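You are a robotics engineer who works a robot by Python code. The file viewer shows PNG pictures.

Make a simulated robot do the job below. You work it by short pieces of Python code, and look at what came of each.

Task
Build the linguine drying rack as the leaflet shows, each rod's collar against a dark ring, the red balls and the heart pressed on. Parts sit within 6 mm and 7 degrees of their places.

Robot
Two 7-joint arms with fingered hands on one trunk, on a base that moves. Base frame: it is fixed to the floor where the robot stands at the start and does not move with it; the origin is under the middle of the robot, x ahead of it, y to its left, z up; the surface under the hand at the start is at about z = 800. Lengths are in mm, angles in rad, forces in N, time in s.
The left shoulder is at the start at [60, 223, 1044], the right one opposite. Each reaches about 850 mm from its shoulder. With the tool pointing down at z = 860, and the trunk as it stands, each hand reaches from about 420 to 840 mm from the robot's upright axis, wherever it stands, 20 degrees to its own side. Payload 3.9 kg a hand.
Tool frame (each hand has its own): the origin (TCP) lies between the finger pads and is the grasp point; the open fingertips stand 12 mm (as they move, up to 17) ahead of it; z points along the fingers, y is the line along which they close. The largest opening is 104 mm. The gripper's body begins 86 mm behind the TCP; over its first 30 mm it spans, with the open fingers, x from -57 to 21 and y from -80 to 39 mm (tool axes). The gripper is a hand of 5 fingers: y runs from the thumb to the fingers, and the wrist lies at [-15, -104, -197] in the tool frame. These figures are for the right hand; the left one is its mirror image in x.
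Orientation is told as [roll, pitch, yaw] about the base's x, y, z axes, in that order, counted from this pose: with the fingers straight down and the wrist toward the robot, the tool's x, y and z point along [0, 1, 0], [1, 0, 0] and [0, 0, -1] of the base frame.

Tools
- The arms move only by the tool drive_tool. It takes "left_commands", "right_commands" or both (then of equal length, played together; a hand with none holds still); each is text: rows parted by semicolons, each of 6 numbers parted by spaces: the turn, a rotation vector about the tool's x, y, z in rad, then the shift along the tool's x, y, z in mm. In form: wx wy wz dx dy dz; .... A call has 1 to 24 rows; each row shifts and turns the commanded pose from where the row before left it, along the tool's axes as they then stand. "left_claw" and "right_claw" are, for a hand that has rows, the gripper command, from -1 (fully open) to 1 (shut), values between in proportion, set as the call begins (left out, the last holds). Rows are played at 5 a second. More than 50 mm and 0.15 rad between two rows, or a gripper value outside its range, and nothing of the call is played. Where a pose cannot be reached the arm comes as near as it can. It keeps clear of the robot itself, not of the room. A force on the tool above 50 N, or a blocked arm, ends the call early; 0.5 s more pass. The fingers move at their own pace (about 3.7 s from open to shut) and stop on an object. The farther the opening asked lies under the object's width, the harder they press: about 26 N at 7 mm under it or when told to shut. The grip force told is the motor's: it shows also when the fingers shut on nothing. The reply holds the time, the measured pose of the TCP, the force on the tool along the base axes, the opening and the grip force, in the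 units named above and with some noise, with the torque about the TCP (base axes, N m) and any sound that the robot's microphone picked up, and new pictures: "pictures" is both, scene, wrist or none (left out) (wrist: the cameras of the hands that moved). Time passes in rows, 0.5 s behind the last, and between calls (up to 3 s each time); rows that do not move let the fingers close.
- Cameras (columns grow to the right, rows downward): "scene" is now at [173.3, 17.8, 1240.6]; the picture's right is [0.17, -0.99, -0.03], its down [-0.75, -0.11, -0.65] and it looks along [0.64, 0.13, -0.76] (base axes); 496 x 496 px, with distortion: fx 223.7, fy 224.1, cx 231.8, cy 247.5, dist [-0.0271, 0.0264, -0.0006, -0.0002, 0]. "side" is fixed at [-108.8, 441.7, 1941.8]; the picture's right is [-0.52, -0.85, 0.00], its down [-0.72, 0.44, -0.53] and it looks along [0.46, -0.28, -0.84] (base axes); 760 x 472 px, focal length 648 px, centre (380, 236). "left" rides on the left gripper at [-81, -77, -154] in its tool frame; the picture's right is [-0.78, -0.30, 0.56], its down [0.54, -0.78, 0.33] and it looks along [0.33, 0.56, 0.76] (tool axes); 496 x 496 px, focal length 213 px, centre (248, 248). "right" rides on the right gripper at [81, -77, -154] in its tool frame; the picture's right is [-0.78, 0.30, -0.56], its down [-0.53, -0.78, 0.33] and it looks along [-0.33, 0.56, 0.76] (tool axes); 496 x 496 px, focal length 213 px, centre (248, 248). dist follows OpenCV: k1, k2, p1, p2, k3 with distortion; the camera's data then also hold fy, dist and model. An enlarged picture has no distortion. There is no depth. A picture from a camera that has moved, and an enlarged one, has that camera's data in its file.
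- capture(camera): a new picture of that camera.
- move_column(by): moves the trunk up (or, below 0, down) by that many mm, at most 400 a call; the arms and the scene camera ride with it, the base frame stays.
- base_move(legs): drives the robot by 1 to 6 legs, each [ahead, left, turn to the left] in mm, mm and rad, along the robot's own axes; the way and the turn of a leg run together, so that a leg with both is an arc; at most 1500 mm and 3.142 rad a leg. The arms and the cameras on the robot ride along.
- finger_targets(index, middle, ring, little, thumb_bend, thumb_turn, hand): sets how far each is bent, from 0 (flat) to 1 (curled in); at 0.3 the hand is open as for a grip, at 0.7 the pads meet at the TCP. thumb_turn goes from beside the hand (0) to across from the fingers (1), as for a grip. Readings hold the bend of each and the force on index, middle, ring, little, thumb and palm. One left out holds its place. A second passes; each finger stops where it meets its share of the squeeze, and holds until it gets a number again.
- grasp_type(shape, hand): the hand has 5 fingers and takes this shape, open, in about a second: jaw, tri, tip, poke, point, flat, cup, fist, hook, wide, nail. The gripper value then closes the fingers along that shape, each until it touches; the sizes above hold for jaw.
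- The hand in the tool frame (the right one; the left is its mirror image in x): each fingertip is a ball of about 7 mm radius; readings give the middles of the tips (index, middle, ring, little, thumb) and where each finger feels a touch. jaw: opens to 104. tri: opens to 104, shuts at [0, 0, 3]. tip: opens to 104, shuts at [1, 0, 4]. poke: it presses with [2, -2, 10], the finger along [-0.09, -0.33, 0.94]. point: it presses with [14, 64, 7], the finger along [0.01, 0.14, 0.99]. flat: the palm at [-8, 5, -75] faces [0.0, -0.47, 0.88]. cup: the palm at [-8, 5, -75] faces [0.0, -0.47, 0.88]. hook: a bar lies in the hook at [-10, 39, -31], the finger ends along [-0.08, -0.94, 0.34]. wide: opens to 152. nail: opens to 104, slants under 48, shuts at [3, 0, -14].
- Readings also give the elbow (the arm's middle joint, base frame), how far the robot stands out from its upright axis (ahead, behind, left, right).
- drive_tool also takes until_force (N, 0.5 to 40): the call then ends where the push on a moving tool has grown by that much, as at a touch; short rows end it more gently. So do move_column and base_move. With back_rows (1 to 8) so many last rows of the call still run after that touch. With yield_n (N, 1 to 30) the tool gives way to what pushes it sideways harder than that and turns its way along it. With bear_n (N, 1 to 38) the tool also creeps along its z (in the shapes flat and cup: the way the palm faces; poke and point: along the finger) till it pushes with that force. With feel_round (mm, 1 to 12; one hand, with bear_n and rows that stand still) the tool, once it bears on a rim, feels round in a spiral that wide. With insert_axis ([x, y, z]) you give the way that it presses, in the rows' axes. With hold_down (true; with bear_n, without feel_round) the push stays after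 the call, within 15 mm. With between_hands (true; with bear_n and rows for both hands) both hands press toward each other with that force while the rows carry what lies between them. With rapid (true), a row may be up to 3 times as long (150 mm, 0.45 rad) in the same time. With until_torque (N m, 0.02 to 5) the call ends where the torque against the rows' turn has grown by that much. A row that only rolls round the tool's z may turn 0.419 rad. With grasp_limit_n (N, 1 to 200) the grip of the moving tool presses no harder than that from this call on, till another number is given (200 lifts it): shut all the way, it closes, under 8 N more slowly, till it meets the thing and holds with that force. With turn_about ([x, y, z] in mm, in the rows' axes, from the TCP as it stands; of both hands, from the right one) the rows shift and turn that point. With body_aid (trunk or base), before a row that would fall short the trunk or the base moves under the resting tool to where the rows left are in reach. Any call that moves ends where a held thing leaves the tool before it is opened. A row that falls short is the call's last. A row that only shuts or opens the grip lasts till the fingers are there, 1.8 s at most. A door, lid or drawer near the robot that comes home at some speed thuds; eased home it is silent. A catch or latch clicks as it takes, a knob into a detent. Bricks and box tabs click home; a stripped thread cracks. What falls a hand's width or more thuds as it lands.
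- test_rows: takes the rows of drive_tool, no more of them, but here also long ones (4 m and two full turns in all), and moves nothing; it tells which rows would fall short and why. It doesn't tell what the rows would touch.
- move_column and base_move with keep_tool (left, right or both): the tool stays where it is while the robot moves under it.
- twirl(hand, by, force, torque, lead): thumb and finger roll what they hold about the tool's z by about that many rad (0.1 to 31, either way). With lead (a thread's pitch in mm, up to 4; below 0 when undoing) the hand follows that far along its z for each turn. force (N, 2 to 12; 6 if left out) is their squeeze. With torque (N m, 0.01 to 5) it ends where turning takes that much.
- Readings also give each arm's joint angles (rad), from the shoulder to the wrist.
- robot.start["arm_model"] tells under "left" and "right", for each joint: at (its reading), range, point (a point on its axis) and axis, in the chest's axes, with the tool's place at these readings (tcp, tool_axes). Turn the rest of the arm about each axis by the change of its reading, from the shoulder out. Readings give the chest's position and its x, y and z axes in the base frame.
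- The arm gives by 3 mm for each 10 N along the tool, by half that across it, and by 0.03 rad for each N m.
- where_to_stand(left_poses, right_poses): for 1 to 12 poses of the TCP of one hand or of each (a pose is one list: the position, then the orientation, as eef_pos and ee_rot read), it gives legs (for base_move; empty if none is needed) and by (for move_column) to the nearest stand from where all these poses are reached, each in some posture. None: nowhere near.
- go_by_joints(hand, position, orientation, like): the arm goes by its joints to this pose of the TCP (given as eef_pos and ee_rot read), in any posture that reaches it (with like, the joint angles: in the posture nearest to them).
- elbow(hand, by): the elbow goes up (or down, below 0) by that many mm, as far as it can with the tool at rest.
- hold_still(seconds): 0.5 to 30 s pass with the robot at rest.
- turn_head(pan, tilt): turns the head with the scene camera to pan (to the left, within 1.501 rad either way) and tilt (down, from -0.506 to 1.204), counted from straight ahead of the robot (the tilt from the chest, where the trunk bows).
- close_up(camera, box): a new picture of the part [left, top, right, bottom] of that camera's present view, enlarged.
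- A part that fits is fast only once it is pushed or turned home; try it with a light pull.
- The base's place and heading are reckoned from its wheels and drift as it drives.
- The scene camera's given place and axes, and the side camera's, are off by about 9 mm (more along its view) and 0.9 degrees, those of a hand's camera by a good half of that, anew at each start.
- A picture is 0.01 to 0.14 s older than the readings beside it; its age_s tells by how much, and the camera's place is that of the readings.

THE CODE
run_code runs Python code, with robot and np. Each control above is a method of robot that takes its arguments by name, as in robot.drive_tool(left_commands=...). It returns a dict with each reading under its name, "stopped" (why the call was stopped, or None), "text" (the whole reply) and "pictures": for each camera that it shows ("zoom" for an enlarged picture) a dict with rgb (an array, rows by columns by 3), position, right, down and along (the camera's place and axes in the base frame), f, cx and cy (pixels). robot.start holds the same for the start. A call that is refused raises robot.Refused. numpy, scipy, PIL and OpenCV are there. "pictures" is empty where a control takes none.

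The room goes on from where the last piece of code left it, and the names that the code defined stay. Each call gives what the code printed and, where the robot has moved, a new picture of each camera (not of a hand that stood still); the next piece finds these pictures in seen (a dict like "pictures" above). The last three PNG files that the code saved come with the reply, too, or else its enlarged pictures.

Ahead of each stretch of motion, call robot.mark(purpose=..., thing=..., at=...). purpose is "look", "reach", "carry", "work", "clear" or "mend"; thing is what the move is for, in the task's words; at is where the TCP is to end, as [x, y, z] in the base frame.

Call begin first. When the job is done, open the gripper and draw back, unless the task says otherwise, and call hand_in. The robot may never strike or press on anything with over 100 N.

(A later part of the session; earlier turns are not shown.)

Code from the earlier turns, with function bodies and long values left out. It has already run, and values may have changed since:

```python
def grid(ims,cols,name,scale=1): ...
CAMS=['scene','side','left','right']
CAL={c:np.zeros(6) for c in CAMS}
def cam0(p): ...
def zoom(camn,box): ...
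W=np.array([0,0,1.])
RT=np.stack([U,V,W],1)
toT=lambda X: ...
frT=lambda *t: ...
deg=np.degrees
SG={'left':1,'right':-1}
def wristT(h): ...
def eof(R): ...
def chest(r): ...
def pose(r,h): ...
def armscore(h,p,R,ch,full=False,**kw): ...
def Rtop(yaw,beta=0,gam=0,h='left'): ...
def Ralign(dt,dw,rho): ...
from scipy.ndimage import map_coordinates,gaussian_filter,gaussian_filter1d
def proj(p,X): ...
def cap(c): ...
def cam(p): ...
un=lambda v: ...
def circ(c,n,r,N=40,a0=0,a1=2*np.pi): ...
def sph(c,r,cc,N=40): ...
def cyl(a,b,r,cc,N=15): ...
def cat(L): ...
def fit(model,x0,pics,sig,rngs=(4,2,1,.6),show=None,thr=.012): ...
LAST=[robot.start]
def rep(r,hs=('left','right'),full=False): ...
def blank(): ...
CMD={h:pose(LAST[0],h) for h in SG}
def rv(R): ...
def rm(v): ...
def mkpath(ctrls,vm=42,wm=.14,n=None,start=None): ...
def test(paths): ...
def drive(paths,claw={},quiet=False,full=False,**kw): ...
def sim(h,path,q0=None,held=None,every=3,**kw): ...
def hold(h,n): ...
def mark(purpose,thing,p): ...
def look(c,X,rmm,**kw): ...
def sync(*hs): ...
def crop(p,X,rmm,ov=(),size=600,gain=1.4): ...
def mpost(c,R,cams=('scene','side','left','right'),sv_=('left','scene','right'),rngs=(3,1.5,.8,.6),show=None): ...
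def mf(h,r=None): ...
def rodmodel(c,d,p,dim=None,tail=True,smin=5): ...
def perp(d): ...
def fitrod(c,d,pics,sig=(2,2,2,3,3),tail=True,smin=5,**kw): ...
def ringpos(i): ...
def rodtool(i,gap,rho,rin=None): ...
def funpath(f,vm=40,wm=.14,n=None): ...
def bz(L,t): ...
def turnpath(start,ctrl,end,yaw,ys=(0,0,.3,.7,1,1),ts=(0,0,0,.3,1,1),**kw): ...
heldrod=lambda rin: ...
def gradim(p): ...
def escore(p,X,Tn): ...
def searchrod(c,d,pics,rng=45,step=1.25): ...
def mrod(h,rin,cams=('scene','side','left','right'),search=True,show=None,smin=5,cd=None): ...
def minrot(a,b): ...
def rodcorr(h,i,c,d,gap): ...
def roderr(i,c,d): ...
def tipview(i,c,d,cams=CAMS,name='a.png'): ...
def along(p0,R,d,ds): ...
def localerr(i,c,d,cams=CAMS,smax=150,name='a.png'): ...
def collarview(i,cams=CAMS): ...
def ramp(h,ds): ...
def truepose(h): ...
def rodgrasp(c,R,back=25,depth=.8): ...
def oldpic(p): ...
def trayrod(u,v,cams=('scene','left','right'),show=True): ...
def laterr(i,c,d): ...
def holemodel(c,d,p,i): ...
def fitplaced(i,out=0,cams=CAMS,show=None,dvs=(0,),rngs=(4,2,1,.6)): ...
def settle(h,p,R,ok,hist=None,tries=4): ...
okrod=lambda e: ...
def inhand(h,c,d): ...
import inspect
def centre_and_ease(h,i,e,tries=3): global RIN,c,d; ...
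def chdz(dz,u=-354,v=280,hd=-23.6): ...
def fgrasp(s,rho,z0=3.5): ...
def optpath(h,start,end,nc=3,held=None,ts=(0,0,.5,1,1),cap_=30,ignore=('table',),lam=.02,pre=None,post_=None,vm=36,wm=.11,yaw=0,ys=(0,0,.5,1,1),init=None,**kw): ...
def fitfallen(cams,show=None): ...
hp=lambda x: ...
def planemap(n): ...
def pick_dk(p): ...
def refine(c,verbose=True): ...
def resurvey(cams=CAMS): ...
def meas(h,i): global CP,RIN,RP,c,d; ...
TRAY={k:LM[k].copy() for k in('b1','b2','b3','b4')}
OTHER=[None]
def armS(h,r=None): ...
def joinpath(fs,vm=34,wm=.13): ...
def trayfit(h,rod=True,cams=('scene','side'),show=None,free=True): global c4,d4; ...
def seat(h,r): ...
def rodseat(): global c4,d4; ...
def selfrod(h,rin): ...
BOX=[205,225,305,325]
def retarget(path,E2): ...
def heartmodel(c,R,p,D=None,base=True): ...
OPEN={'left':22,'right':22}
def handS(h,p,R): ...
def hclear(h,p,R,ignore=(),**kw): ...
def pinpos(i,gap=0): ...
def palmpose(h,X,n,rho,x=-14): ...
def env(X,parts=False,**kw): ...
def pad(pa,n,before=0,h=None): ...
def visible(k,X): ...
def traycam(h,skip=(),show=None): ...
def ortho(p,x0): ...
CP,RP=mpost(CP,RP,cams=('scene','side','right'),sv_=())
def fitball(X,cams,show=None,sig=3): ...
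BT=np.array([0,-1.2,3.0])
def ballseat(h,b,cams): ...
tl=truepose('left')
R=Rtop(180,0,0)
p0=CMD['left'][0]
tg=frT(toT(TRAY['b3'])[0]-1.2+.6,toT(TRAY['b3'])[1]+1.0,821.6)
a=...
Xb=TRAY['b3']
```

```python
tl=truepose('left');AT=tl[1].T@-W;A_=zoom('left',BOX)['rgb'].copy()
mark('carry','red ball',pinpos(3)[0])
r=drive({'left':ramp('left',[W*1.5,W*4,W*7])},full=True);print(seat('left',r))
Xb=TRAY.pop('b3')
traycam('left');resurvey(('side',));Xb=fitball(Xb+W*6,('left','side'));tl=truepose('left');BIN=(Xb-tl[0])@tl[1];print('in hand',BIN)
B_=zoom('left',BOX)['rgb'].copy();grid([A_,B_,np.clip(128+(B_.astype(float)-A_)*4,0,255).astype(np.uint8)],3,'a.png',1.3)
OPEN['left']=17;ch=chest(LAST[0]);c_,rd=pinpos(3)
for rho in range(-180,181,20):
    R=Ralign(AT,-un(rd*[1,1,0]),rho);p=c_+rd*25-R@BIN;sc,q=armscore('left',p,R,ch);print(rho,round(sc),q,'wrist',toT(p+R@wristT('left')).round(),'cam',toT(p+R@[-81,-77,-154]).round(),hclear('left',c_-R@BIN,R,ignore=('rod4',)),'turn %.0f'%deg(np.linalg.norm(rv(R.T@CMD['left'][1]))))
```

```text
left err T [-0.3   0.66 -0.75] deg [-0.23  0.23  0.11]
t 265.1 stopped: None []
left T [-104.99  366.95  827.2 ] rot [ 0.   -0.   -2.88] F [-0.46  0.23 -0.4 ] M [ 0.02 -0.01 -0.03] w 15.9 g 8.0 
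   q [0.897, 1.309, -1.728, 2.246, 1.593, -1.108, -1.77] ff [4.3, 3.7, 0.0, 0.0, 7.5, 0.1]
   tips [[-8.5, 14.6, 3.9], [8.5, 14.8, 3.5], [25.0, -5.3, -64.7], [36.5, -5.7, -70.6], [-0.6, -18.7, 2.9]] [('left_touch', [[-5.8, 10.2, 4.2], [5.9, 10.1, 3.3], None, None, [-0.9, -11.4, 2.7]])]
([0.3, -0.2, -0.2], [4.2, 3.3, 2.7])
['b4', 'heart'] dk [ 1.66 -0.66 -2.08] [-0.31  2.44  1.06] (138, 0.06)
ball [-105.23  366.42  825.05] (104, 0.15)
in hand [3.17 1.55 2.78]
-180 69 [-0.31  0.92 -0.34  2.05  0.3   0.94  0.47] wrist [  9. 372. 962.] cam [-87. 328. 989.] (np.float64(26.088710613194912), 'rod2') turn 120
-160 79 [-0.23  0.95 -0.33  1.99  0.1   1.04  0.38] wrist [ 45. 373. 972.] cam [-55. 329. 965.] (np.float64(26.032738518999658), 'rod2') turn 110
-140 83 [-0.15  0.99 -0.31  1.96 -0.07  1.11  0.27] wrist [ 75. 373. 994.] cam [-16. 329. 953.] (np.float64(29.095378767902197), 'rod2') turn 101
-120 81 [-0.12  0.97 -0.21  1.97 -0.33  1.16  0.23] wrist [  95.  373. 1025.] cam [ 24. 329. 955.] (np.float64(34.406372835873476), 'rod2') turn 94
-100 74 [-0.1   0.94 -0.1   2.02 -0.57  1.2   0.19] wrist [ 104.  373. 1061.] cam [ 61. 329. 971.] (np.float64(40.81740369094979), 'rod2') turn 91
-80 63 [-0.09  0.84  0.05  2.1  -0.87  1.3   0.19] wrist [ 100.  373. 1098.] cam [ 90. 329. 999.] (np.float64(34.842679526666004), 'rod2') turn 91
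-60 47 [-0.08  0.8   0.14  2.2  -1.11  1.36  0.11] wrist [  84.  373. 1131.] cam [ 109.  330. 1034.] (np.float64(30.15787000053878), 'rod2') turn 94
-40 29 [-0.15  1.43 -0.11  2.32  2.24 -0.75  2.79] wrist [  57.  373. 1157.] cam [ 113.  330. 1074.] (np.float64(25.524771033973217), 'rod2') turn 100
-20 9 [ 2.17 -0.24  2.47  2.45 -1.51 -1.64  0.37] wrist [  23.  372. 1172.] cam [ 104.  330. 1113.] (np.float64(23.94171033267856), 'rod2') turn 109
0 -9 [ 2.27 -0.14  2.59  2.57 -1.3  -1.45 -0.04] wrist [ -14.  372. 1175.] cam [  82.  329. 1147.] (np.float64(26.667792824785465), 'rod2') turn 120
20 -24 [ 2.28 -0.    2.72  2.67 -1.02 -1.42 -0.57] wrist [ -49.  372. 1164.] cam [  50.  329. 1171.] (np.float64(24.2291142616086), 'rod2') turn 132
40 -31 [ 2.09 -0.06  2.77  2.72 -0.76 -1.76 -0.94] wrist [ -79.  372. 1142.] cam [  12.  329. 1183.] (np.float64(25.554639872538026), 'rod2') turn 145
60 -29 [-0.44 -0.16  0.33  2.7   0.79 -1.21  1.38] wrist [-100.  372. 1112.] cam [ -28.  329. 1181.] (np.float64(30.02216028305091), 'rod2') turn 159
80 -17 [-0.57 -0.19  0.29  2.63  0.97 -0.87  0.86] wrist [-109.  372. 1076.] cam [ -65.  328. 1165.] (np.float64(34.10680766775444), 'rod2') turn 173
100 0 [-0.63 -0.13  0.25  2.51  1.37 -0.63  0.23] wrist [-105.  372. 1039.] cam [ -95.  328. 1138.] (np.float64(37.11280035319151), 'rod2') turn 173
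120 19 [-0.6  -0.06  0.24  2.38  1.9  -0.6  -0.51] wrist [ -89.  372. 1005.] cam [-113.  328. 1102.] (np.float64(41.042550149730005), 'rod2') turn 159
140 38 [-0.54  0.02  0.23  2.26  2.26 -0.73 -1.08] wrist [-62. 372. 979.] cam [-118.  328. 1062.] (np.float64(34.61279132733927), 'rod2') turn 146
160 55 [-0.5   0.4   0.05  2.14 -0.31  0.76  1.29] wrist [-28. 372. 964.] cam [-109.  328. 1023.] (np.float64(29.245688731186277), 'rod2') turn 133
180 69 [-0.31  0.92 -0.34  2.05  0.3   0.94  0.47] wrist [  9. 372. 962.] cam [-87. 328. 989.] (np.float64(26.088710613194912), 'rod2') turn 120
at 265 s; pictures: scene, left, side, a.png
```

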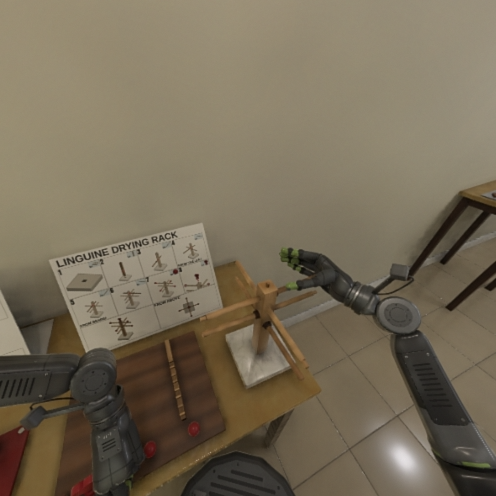

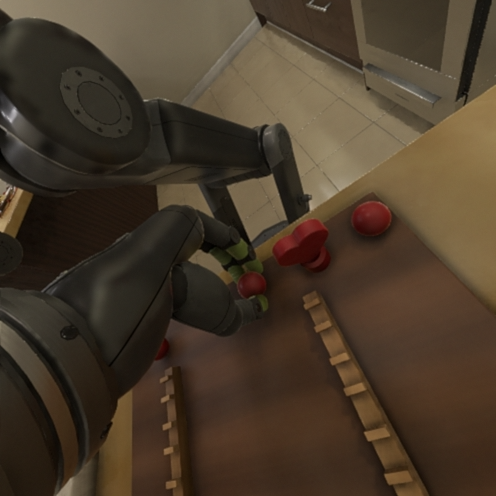

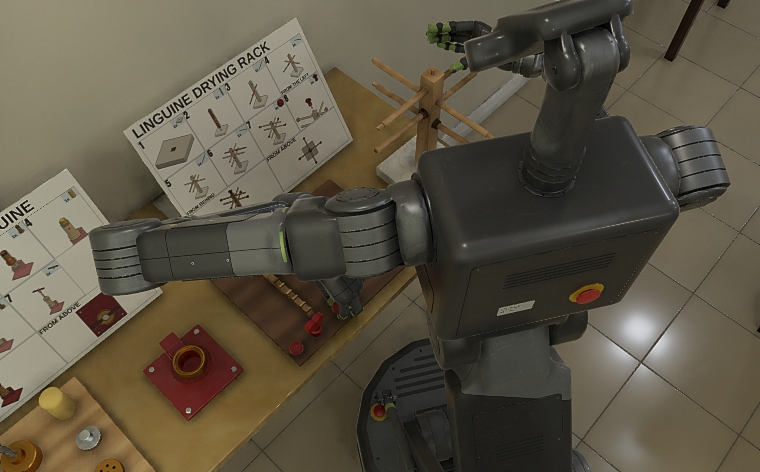

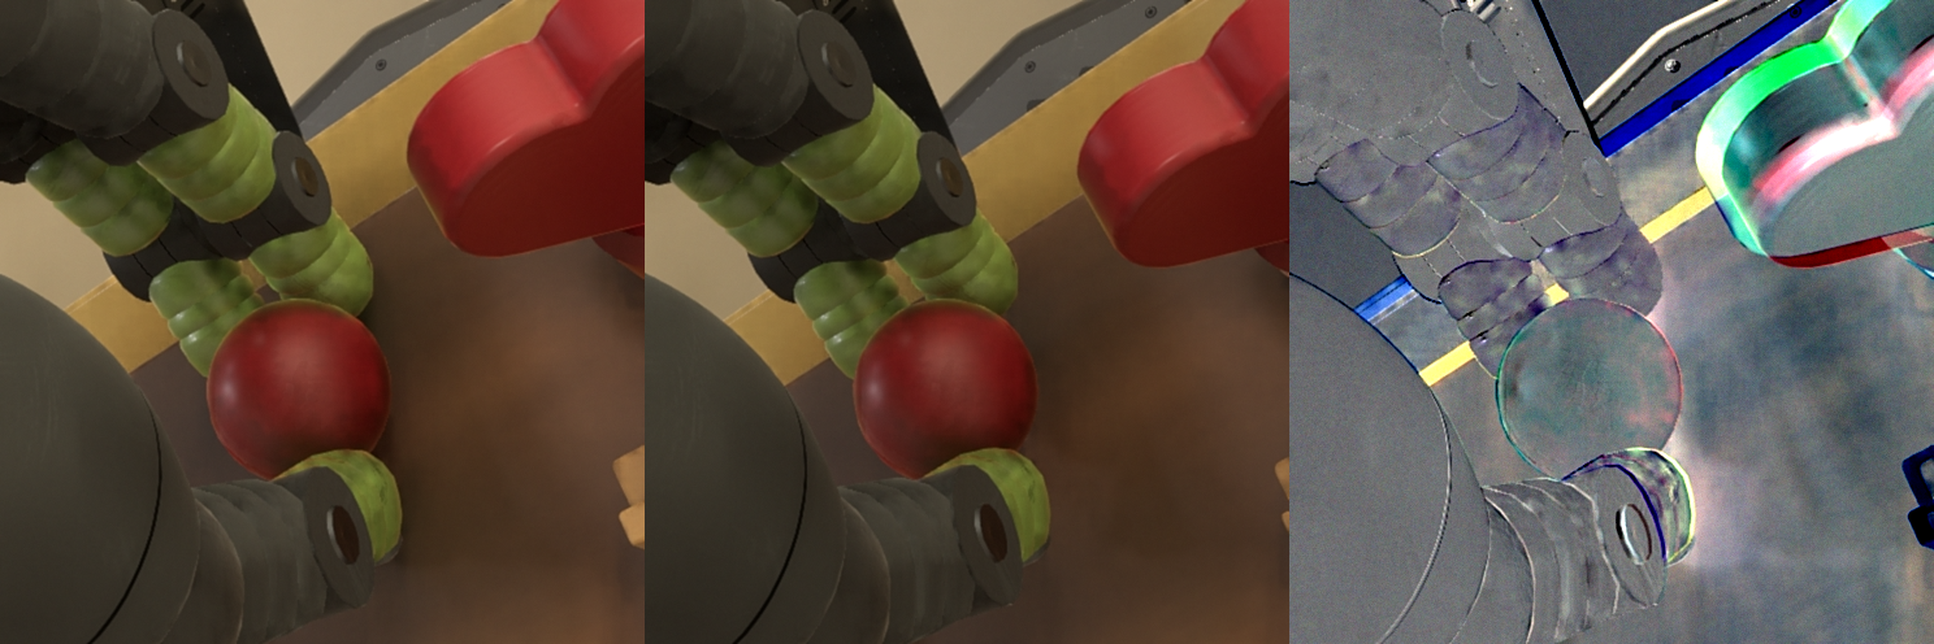

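```python
CT={}
for h in('left','right'):
    p=cap(h);c0,Rc=cam0(p);pt,Rt=pose(LAST[0],h);print(h,(c0-pt)@Rt);CT[h]=[np.array([-81.*SG[h],-77,-154]),Rt.T@Rc]
def truepose(h):
    c1,R1=cam(pick_dk(cap(h)));k=CAL[h];Rt=R1@(CT[h][1]@rm(k[3:6])).T;return c1-Rt@(CT[h][0]+CT[h][1]@k[:3]),Rt
tl=truepose('left');print('ball in hand',(Xb-tl[0])@tl[1],'true',toT(tl[0]),'read',toT(pose(LAST[0],'left')[0]),'cmd',toT(CMD['left'][0]))
X1=fitball(Xb,('left',));print((X1-tl[0])@tl[1])
refine('right');tr=truepose('right');print('right true',toT(tr[0]),'read',toT(pose(LAST[0],'right')[0]),'cmd',toT(CMD['right'][0]))
BIN=(Xb-tl[0])@tl[1]
resurvey(('scene','side','right'));c,d=fitplaced(3,0,cams=('scene','side','right'),dvs=(0,1))
def balltool(c,d,gap,rho,at,bin_):
    R=Ralign(at,-un(d*[1,1,0]),rho);R=minrot(-un(d*[1,1,0]),-d)@R;return c+d*(166+gap+9.5)-R@bin_,R
E=balltool(c,d,14,-110,AT,BIN);OTHER[0]=armS('right')
pl=optpath('left',CMD['left'],E,pre=W*110,post_=d*50,ts=(0,0,.3,.8,1,1),nc=1,vm=34,wm=.12,cap_=35,lam=.02,ignore=('table','b2','rail','heart','rod4'))
print(len(pl));sim('left',pl,every=2);test({'left':pl});blank()
```

```text
left [ -77.97  -75.48 -154.22]
right [  79.83  -77.03 -153.47]
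ball in hand [0.13 0.03 3.  ] true [-105.19  366.56  828.05] read [-104.99  366.95  827.2 ] cmd [-104.69  366.29  827.95]
ball [-105.56  366.    824.31] (57, 0.09)
[0.55 0.36 3.74]
right [('L', 48), ('M', 4)] dk [-0.78 -0.49 -0.27] [-1.17 -0.3  -0.29] res 0.05
right true [  37.36  -75.41 1086.22] read [  37.27  -76.12 1086.5 ] cmd [  37.06  -74.96 1088.34]
rod 4 out 2.1 centre [-0.05 -0.35] tip off [0.68 2.92] (303, 0.22)
ctrl [[-53.0, 245.0, 893.0]]
16
0 T [-104.  365.  845.] q [ 0.83  1.34 -1.59  2.28  1.62 -1.17 -1.77] dq 0.14 arm 35 hand table 26 
2 T [-92. 339. 894.] q [ 0.94  1.47 -1.57  2.34  1.84 -1.11 -1.96] dq 0.13 arm 27 hand b2 56 
4 T [-77. 313. 919.] q [ 0.22  1.53 -0.8   2.3   2.06 -1.04 -2.23] dq 0.55 arm 33 hand b2 75 
5 T [-70. 300. 930.] q [-0.39  1.52 -0.18  2.27  2.18 -1.02 -2.38] dq 0.62 arm 37 hand b2 87 
6 T [-63. 288. 941.] q [-0.59  1.43  0.07  2.23  2.23 -1.06 -2.46] dq 0.24 arm 42 hand b2 101 
8 T [-48. 265. 965.] q [-0.54  1.26  0.11  2.16  2.33 -1.16 -2.6 ] dq 0.08 arm 53 hand rod2 119 
10 T [-33. 242. 994.] q [-0.44  1.1   0.1   2.1   2.43 -1.23 -2.7 ] dq 0.08 arm 45 hand rod2 86 
12 T [ -16.  217. 1031.] q [-0.32  0.97  0.06  2.04  2.53 -1.27 -2.77] dq 0.06 arm 34 hand rod2 59 
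14 T [  -3.  184. 1069.] q [-0.17  0.86 -0.    2.02  2.57 -1.24 -2.77] dq 0.07 arm 34 hand rod4 25 
15 T [  -2.  174. 1071.] q [-0.13  0.86 -0.05  2.02  2.58 -1.21 -2.78] dq 0.05 arm 33 hand rod4 16 
every row is in reach
left fingertips at the last pose, as now bent (base frame): [[539.0, 55.0, 1067.0], [545.0, 56.0, 1083.0], [549.0, 129.0, 1093.0], [552.0, 135.0, 1104.0], [571.0, 65.0, 1063.0]]
at 265 s; pictures: scene, side, z.png
```

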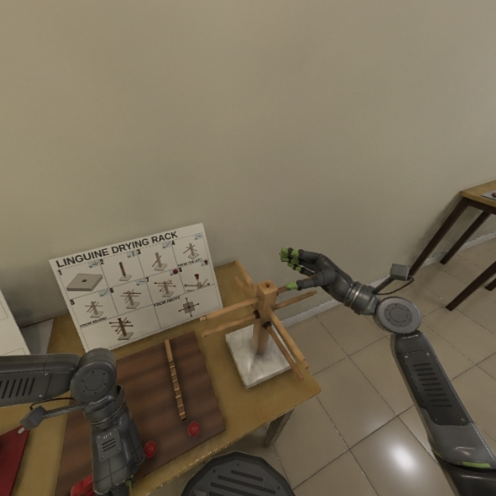

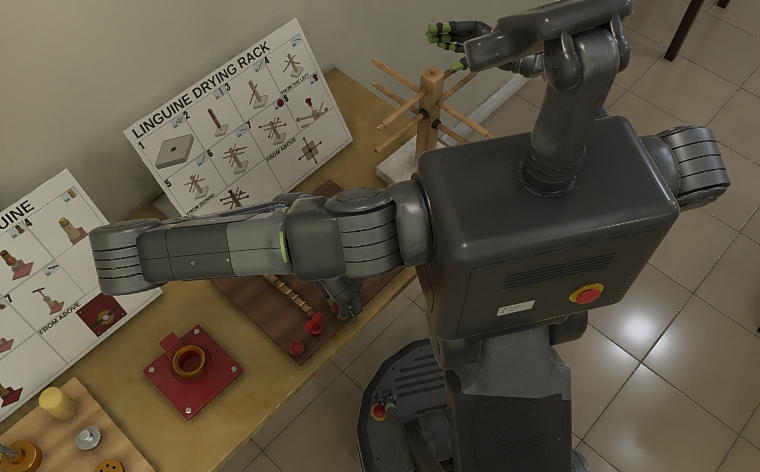

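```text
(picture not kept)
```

```python
src=inspect.getsource(refine).replace('[.6,.6,.6,.002,.002,.002]','[1.5,1.5,1.5,.002,.002,.002]');exec(src)
src2=inspect.getsource(traycam).replace('[.9,.9,.9,.002,.002,.002]','[1.5,1.5,1.5,.002,.002,.002]').replace('rngs=(4,','rngs=(5,4,');exec(src2)
r=drive({'left':pl},full=True);print(seat('left',r))
for k in CAMS: refine(k)
tl=truepose('left');Xb=fitball(tl[0]+tl[1]@BIN,CAMS);print('in hand',(Xb-tl[0])@tl[1])
grid([crop(look(k,Xb-d*8,30),Xb-d*8,28,gain=2.,size=490) for k in CAMS],4,'a.png')
```

```text
left err T [-1.52  0.25 -0.6 ] deg [ 0.22 -0.23  0.06]
t 270.8 stopped: None []
left T [  -3.4   174.22 1070.5 ] rot [ 1.55 -0.34 -2.86] F [ 0.51 -0.03  0.2 ] M [0.03 0.01 0.02] w 15.7 g 8.3 
   q [-0.11, 0.527, 0.175, 2.032, 2.302, -1.438, -2.501] ff [4.6, 3.3, 0.0, 0.0, 7.4, 0.0]
   tips [[-8.5, 14.6, 3.9], [8.8, 15.4, 3.8], [25.4, -4.7, -64.9], [36.5, -5.7, -70.6], [-0.6, -18.7, 2.9]] [('left_touch', [[-6.0, 10.6, 3.9], [5.1, 11.0, 3.9], None, None, [-1.1, -12.3, 2.4]])]
([0.0, 0.1, -0.5], [3.9, 3.9, 2.4])
scene [('L', 81), ('M', 3)] dk [-0.06  0.57 -0.2 ] [ 0.79 -1.37 -0.73] res 0.05
side [('L', 73), ('M', 1)] dk [-0.48 -0.35  0.03] [-0.25  0.36 -0.07] res 0.05
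left no features
right [('L', 48), ('M', 4)] dk [-1.18 -0.7  -0.81] [-1.25  0.61 -0.31] res 0.05
ball [  -3.68  171.71 1069.95] (182, 0.18)
in hand [-0.06 -0.22  2.37]
at 271 s; pictures: scene, left, side, a.png
```

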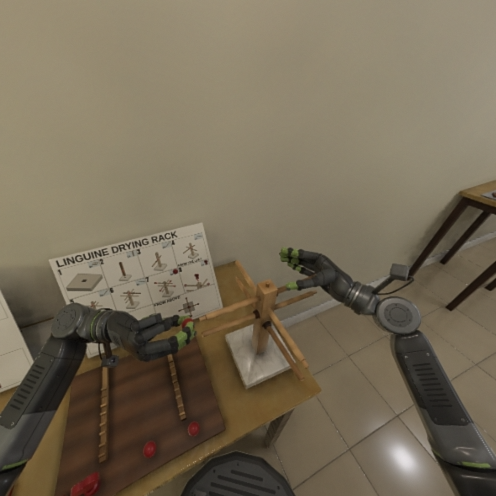

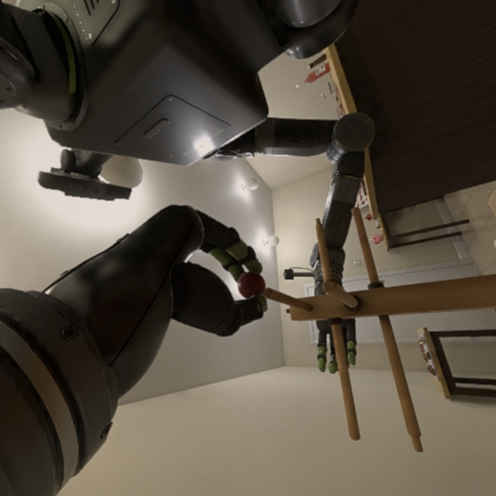

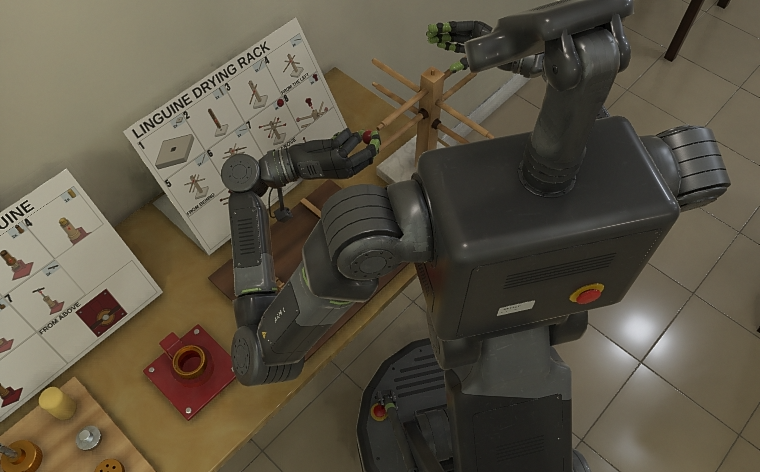

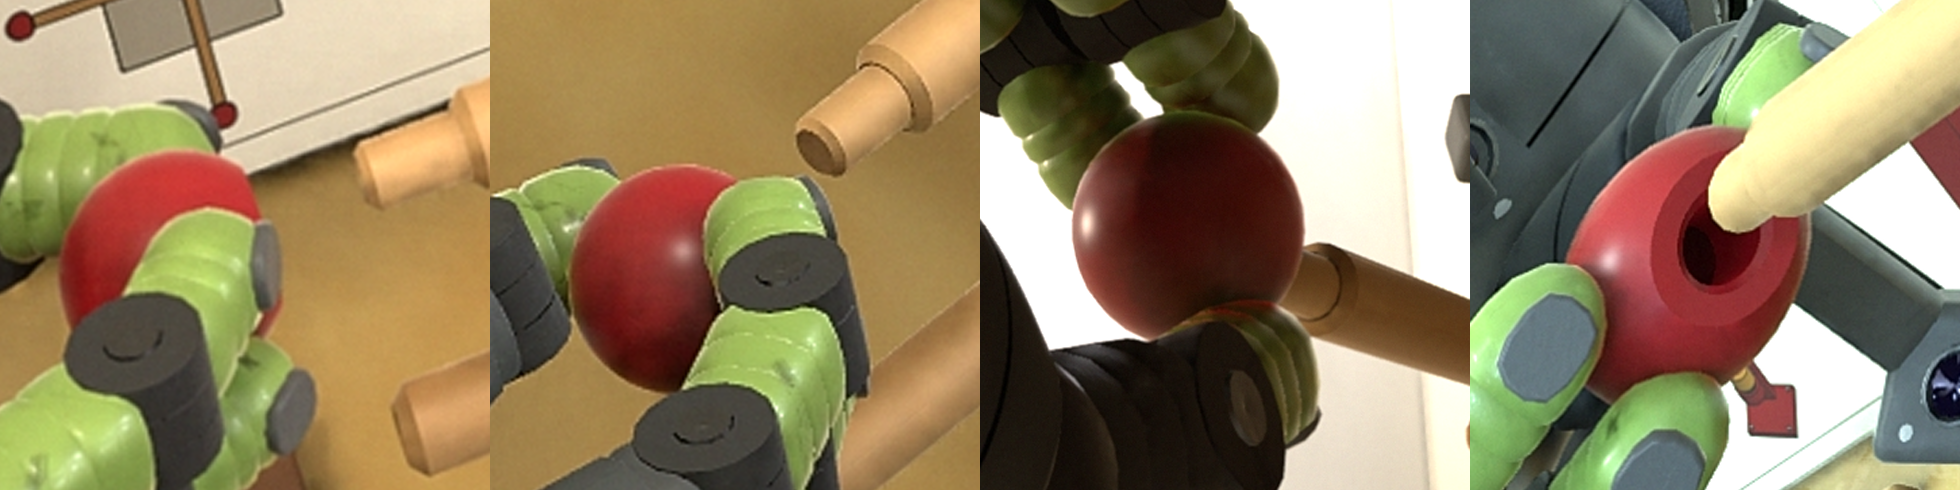

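```python
BD=np.array([10.2,4.5])
def redmask(p,X,ce):
    a=proj(p,X);b=proj(p,ce);uv=a+(b-a)*.12;I=np.stack([map_coordinates(p['rgb'][...,k].astype(float),[uv[:,1]-.5,uv[:,0]-.5],order=1) for k in range(3)],1);return I[:,0]>1.75*I[:,1]
def ballpin(Xb,ax,c,d,good,cams=CAMS,dims=False,name='a.png',sb=2,sa=.08,gapmin=0):
    """returns ball centre, hole axis, rod collar (shifted)"""
    global BD
    pics=[look(k,[Xb,c+d*140],20) for k in cams];e1,e2=perp(ax);MK={}
    for p in pics: p['dk0']=np.zeros(6)+p.get('dk',0)
    def g(x): return Xb+x[:3],un(ax+e1*x[3]+e2*x[4]),c+x[5:8],x[8],x[9]
    def model(x,p,first=False):
        j=cams.index(p['cam']);p['dk']=p['dk0']+np.r_[x[10+2*j:12+2*j],0,0,0,0];B,A,C,hf,rh=g(x);cc=cam(p)[0]
        L=[sph(B,12.97,cc,64),circ(B+A*hf,A,np.sqrt(169-hf**2),36),circ(B+A*hf,A,rh,28),cyl(C+d*122,C+d*151,5.95,cc,16),cyl(C+d*157,C+d*164,3.97,cc,6),circ(C+d*166,d,3.1,16),circ(C+d*153,d,5.95,24)]
        X,Tn=cat(L)
        if first:
            part=np.concatenate([np.full(len(l[0]),i) for i,l in enumerate(L)]);v=un(cc-B);m=np.ones(len(X),bool)
            m[part==0]=((L[0][0]-B)@A<hf-.7)&redmask(p,L[0][0],B)
            m[part==1]=((v@A>.1)|((L[1][0]-B)@v>1))&redmask(p,L[1][0],B);m[part==2]=(v@A>.25)&redmask(p,L[2][0],B+A*hf)
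            m[part==5]=(v@d>.1)|((L[5][0]-C-d*166)@v>.8);m[part==6]=(L[6][0]-C-d*153)@v>1.5
            w=X-B;t=w@v;hid=(np.linalg.norm(w-t[:,None]*v,axis=1)<13.5)&((t<0)|(w@A<hf+.5));m&=~((part>=3)&hid)
            MK[p['cam']]=m
        return X[MK[p['cam']]],Tn[MK[p['cam']]]
    x0=np.r_[np.zeros(8),BD,np.zeros(2*len(cams))];sg=[sb]*3+[sa]*2+[1.5]*3+[.6 if dims else .01]*2+sum([[.15 if good.get(k) else 1.5]*2 for k in cams],[])
    x=x0
    for rn in((3,1.5,.8),(2.5,1.2,.7,.45)):
        for p in pics: model(x,p,True)
        x=fit(model,x0,pics,sg,rngs=rn)
    B,A,C,hf,rh=g(x)
    if dims: BD=np.array([hf,rh]);print('dims',BD)
    w=B+A*hf-(C+d*166);gap=w@d;lat=w-d*gap
    print('gap %.1f'%gap,'mouth off axis',lat@RT,'tilt',deg(np.cross(-d,A))@RT,fit.q,'cam shifts',x[10:])
    if name: grid([crop(p,(B+C+d*160)/2,25,[model(x,p)[0]],gain=1.8,size=490) for p in pics],4,name)
    return B,A,C,gap,lat
GOOD={k:refine(k,False) for k in CAMS}
CP,RP=mpost(CP,RP,cams=('scene','side','right'),sv_=());c,d=fitplaced(3,1,cams=('scene','side','right'),dvs=(-1,0,1))
B,A,c,gap,lat=ballpin(Xb,tl[1]@AT,c,d,GOOD,dims=True);print(tl[1].T@A,AT,toT(c+d*166))
```

```text
post [ 0.01  0.06 -0.05] [ 0.04 -0.01  0.47] (553, 0.13)
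rod 4 out 1.9 centre [-0.14 -0.34] tip off [0.27 3.17] (305, 0.23)
dims [10.05  4.55]
gap 12.5 mouth off axis [-0.27  0.07 -3.52] tilt [ 0.57 -0.01  0.78] (417, 0.14) cam shifts [ 0.01 -0.04  0.12  0.09  0.18  0.85 -0.04 -0.08]
[-0.01 -0.02  1.  ] [-0. -0.  1.] [  -2.71  148.95 1072.73]
at 271 s; pictures: a.png
```

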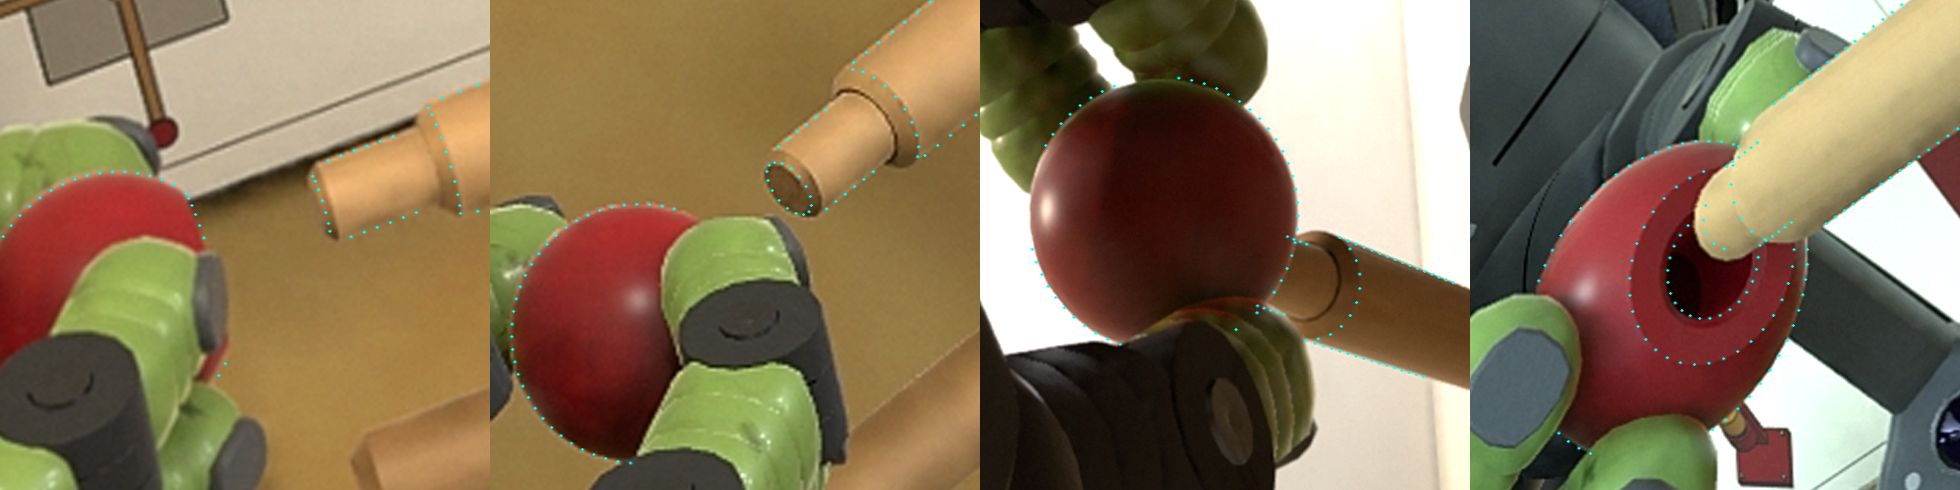

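```python
def ballcorr(h,B,A,c,d,gap,kr=.7):
    Q=rm(rv(minrot(A,-d))*kr);p,R=CMD[h];M=B+A*BD[0];return c+d*(166+gap)+Q@(p-M),Q@R
def ballmeas(h,before,**kw):
    global B,A,c,gap,lat
    Q=CMD[h][1]@before[1].T;B=CMD[h][0]+Q@(B-before[0]);A=Q@A
    GOOD={k:refine(k,False) for k in CAMS};B,A,c,gap,lat=ballpin(B,A,c,d,GOOD,sa=.03,**kw)
b4_=CMD['left'];e=ballcorr('left',B,A,c,d,2.5)
r=drive(mkpath({'left':[(e[0]+d*5,e[1]),e]},n=3),quiet=True);ballmeas('left',b4_)
if np.linalg.norm(lat)<1.3:
    b4_=CMD['left'];r=drive({'left':ramp('left',[-lat*.9-d*s for s in(.6,(gap+3)/2,gap+3)])},quiet=True);rep(r);print(seat('left',r));ballmeas('left',b4_)
```

```text
gap 2.4 mouth off axis [-0.08 -0.01  0.44] tilt [ 0.32 -0.01  0.55] (381, 0.08) cam shifts [-0.07  0.01  0.16  0.08  0.6  -0.91 -0.02 -0.14]
t 272.7 stopped: None []
left T [  -4.03  157.71 1074.3 ] rot [ 1.56 -0.35 -2.87] F [-0.27  0.9   0.1 ] M [0.02 0.01 0.  ] w 15.7 g 7.5 
   q [-0.065, 0.51, 0.133, 2.019, 2.283, -1.421, -2.489] ff [4.6, 3.1, 0.1, 0.0, 7.2, 0.0]
right T [  36.99  -76.36 1086.4 ] rot [ 1.57  0.   -0.22] F [ 0.58 -0.16  0.5 ] M [-0.01 -0.01  0.01] w 95.6 g 0.0 
   q [0.346, 0.358, -0.269, 1.805, 1.529, -0.777, 0.667] ff [0.0, 0.0, 0.0, 0.0, 0.0, 0.6]
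([0.4, -0.4, 0.2], [4.3, 3.4, 3.1])
gap -2.3 mouth off axis [ 0.09 -0.    0.07] tilt [ 0.06 -0.01  0.58] (345, 0.09) cam shifts [-0.1  -0.    0.23  0.1  -0.02  0.37 -0.03 -0.16]
at 273 s; pictures: scene, left, side, a.png
```

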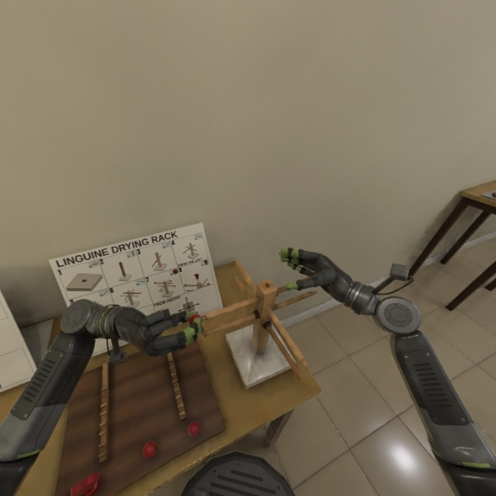

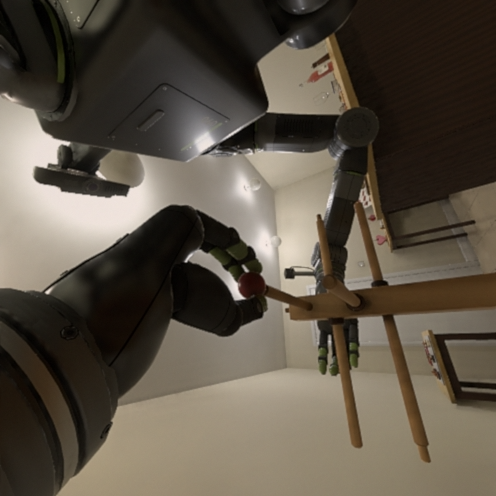

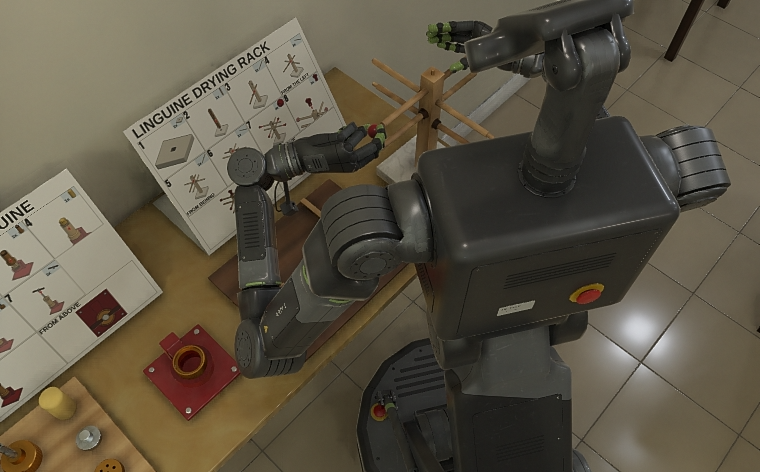

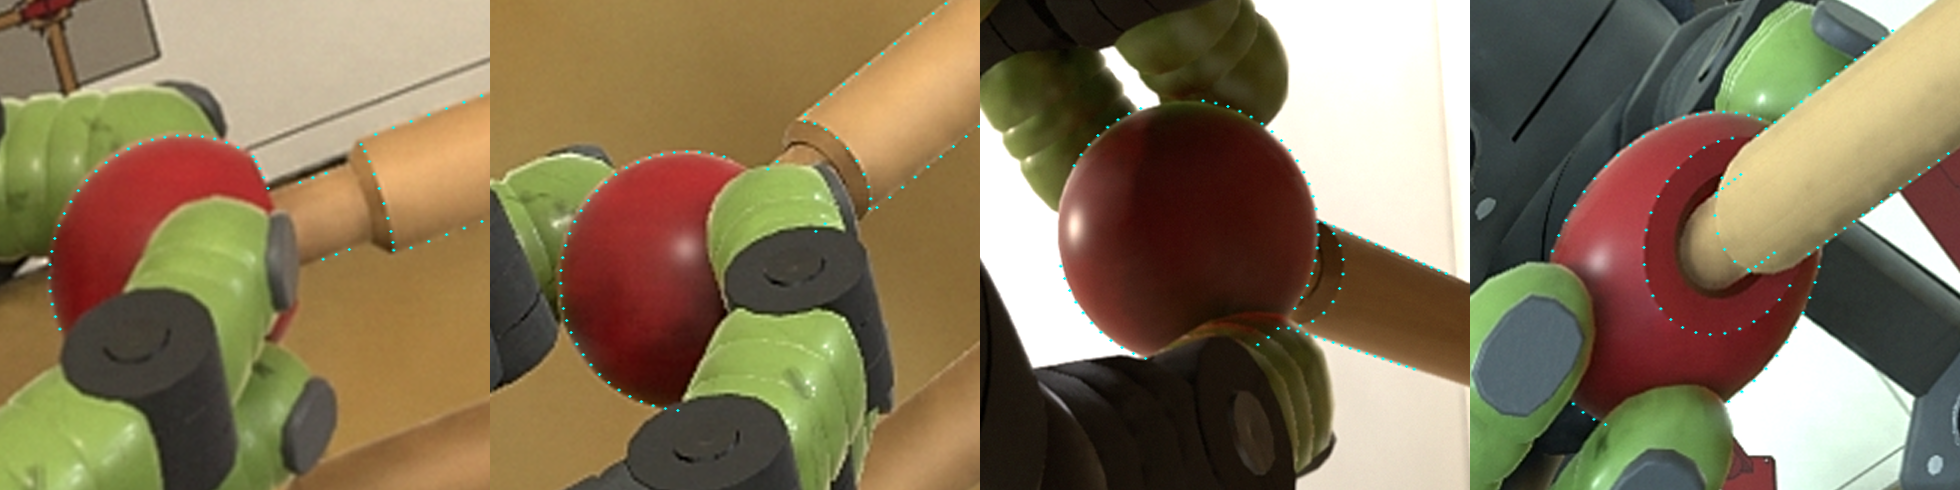

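```python
mark('work','red ball',CMD['left'][0]-d*10)
b4_=CMD['left'];r=drive({'left':ramp('left',[-d*s for s in(2,4,6,7.5,8.5)])},quiet=True);rep(r);print(seat('left',r));ballmeas('left',b4_)
tl=truepose('left');print('in hand',(fitball(B,('left',))-tl[0])@tl[1],'out',-(c-ringpos(3)[0])@d)
```

```text
t 273.9 stopped: None []
left T [  -1.71  150.56 1074.9 ] rot [ 1.56 -0.35 -2.87] F [-0.51  1.17  0.  ] M [0.   0.   0.03] w 15.3 g 8.1 
   q [-0.044, 0.499, 0.11, 2.014, 2.265, -1.408, -2.482] ff [4.5, 4.0, 0.0, 0.1, 7.7, 0.1]
right T [  36.99  -76.36 1086.4 ] rot [ 1.57  0.   -0.22] F [-0.09 -0.7  -1.5 ] M [-0.   -0.01  0.01] w 95.6 g 0.0 
   q [0.346, 0.358, -0.269, 1.805, 1.529, -0.777, 0.667] ff [0.1, 0.1, 0.0, 0.0, 0.0, 0.8]
([0.1, -0.6, 0.6], [4.0, 3.8, 3.2])
gap -10.3 mouth off axis [ 0.18 -0.01  0.41] tilt [ 0.4  -0.02  0.89] (309, 0.09) cam shifts [ 0.04  0.    0.04  0.06  0.18 -0.36 -0.03 -0.06]
ball [  -2.71  146.55 1075.12] (55, 0.06)
in hand [0.98 1.28 4.16] out 0.8829710288132865
at 274 s; pictures: scene, left, side, a.png
```

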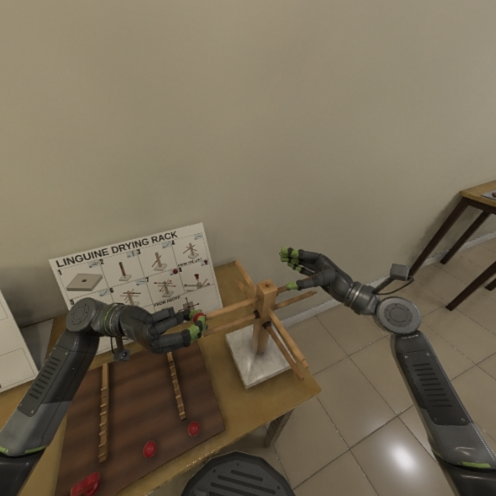

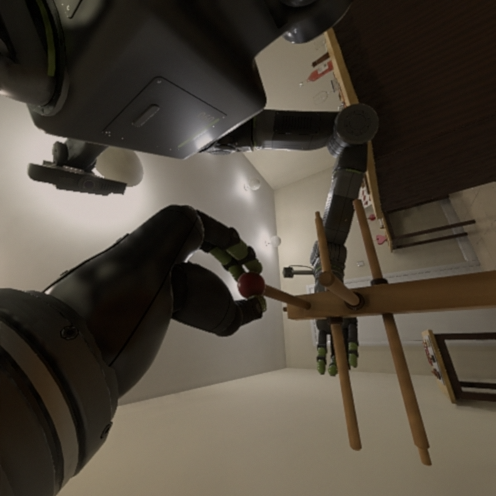

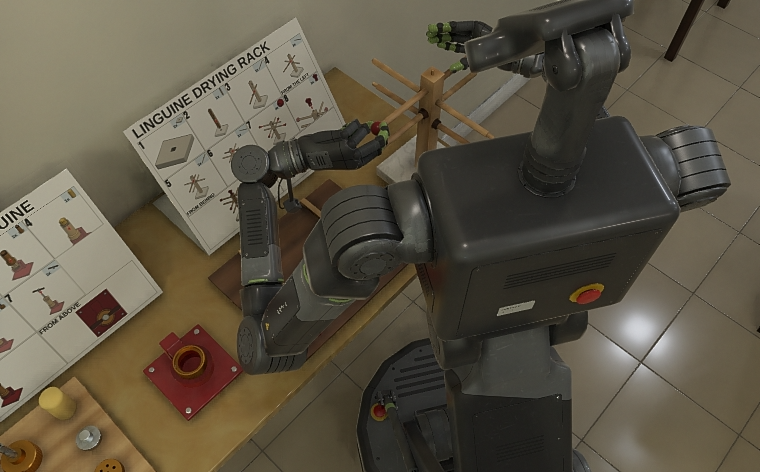

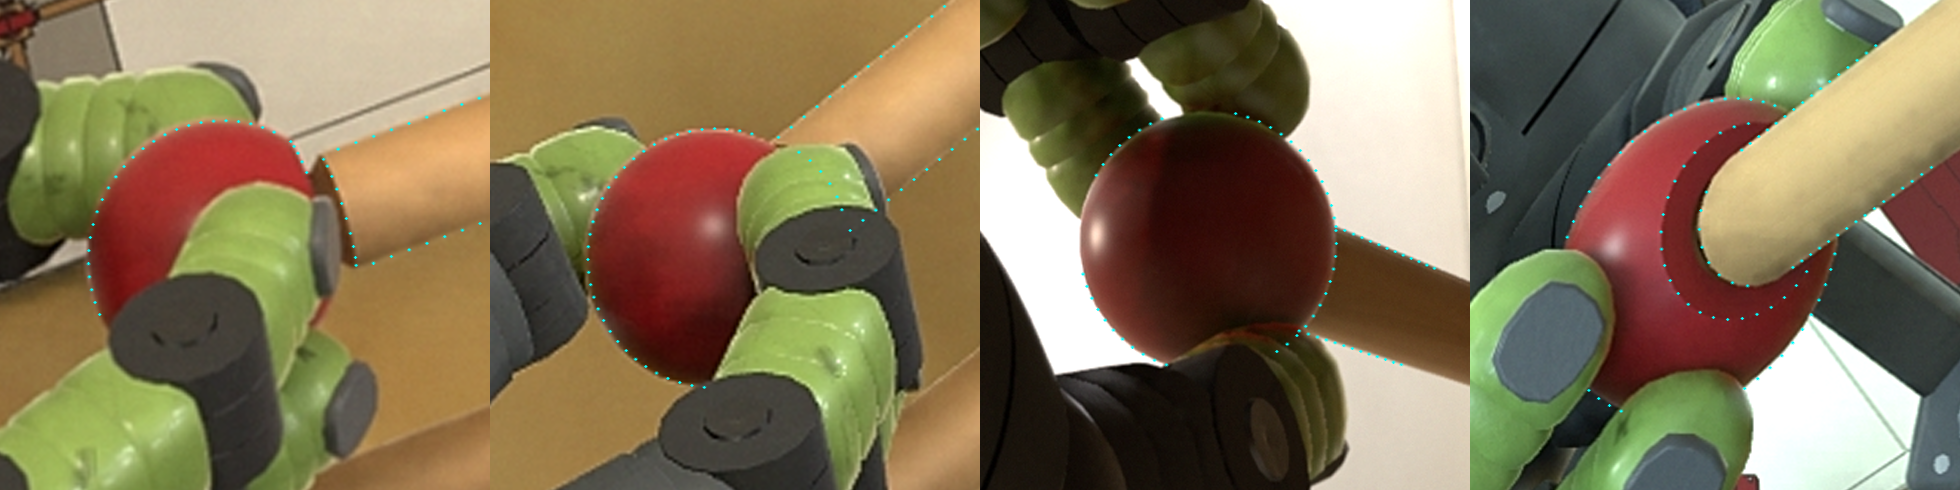

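```python
A_=zoom('left',BOX)['rgb'].copy()
r=drive({'left':hold('left',2)},claw={'left':1},grasp_limit_n=24,quiet=True);rep(r,full=True);print(seat('left',r))
B_=zoom('left',BOX)['rgb'].copy();grid([A_,B_,np.clip(128+(B_.astype(float)-A_)*4,0,255).astype(np.uint8)],3,'b.png',1.3)
ballmeas('left',CMD['left'],name=None);tl=truepose('left');print('in hand',(fitball(B,('left',))-tl[0])@tl[1],'out',-(c-ringpos(3)[0])@d)
```

```text
t 274.7 stopped: None []
left T [  -1.42  150.48 1074.9 ] rot [ 1.56 -0.35 -2.87] F [ 0.5   0.69 -1.3 ] M [ 0.03 -0.01  0.02] w 13.4 g 24.0 
   q [-0.044, 0.499, 0.11, 2.014, 2.265, -1.408, -2.482] ff [12.6, 10.7, 0.1, 0.0, 22.3, 0.0]
   tips [[-10.1, 13.8, 4.8], [9.6, 14.2, 3.8], [25.4, -5.4, -64.8], [36.5, -5.7, -70.6], [0.7, -14.5, 2.1]] [('left_touch', [[-7.0, 11.4, 4.4], [7.4, 10.5, 3.8], None, None, [0.7, -10.4, 2.1]])]
right T [  37.09  -76.39 1086.3 ] rot [ 1.57  0.   -0.22] F [-0.28 -0.65 -0.2 ] M [-0.01  0.01  0.  ] w 95.6 g 0.0 
   q [0.346, 0.358, -0.269, 1.805, 1.531, -0.777, 0.667] ff [0.1, 0.1, 0.1, 0.1, 0.1, 0.7]
   tips [[5.6, 53.9, 4.2], [-11.3, 57.9, 3.5], [-28.1, 57.3, -0.3], [-42.4, 55.3, -18.4], [-1.0, -56.1, 1.5]] []
([-0.4, 0.0, 0.0], [4.4, 3.8, 2.1])
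gap -9.9 mouth off axis [-0.03 -0.01  0.54] tilt [-0.3  -0.06  2.46] (302, 0.1) cam shifts [ 0.02  0.03  0.07  0.08  0.15 -0.26 -0.05 -0.13]
ball [  -3.51  147.32 1074.96] (56, 0.09)
in hand [0.51 2.2  3.29] out 0.8179274169606228
at 275 s; pictures: scene, side, b.png
```

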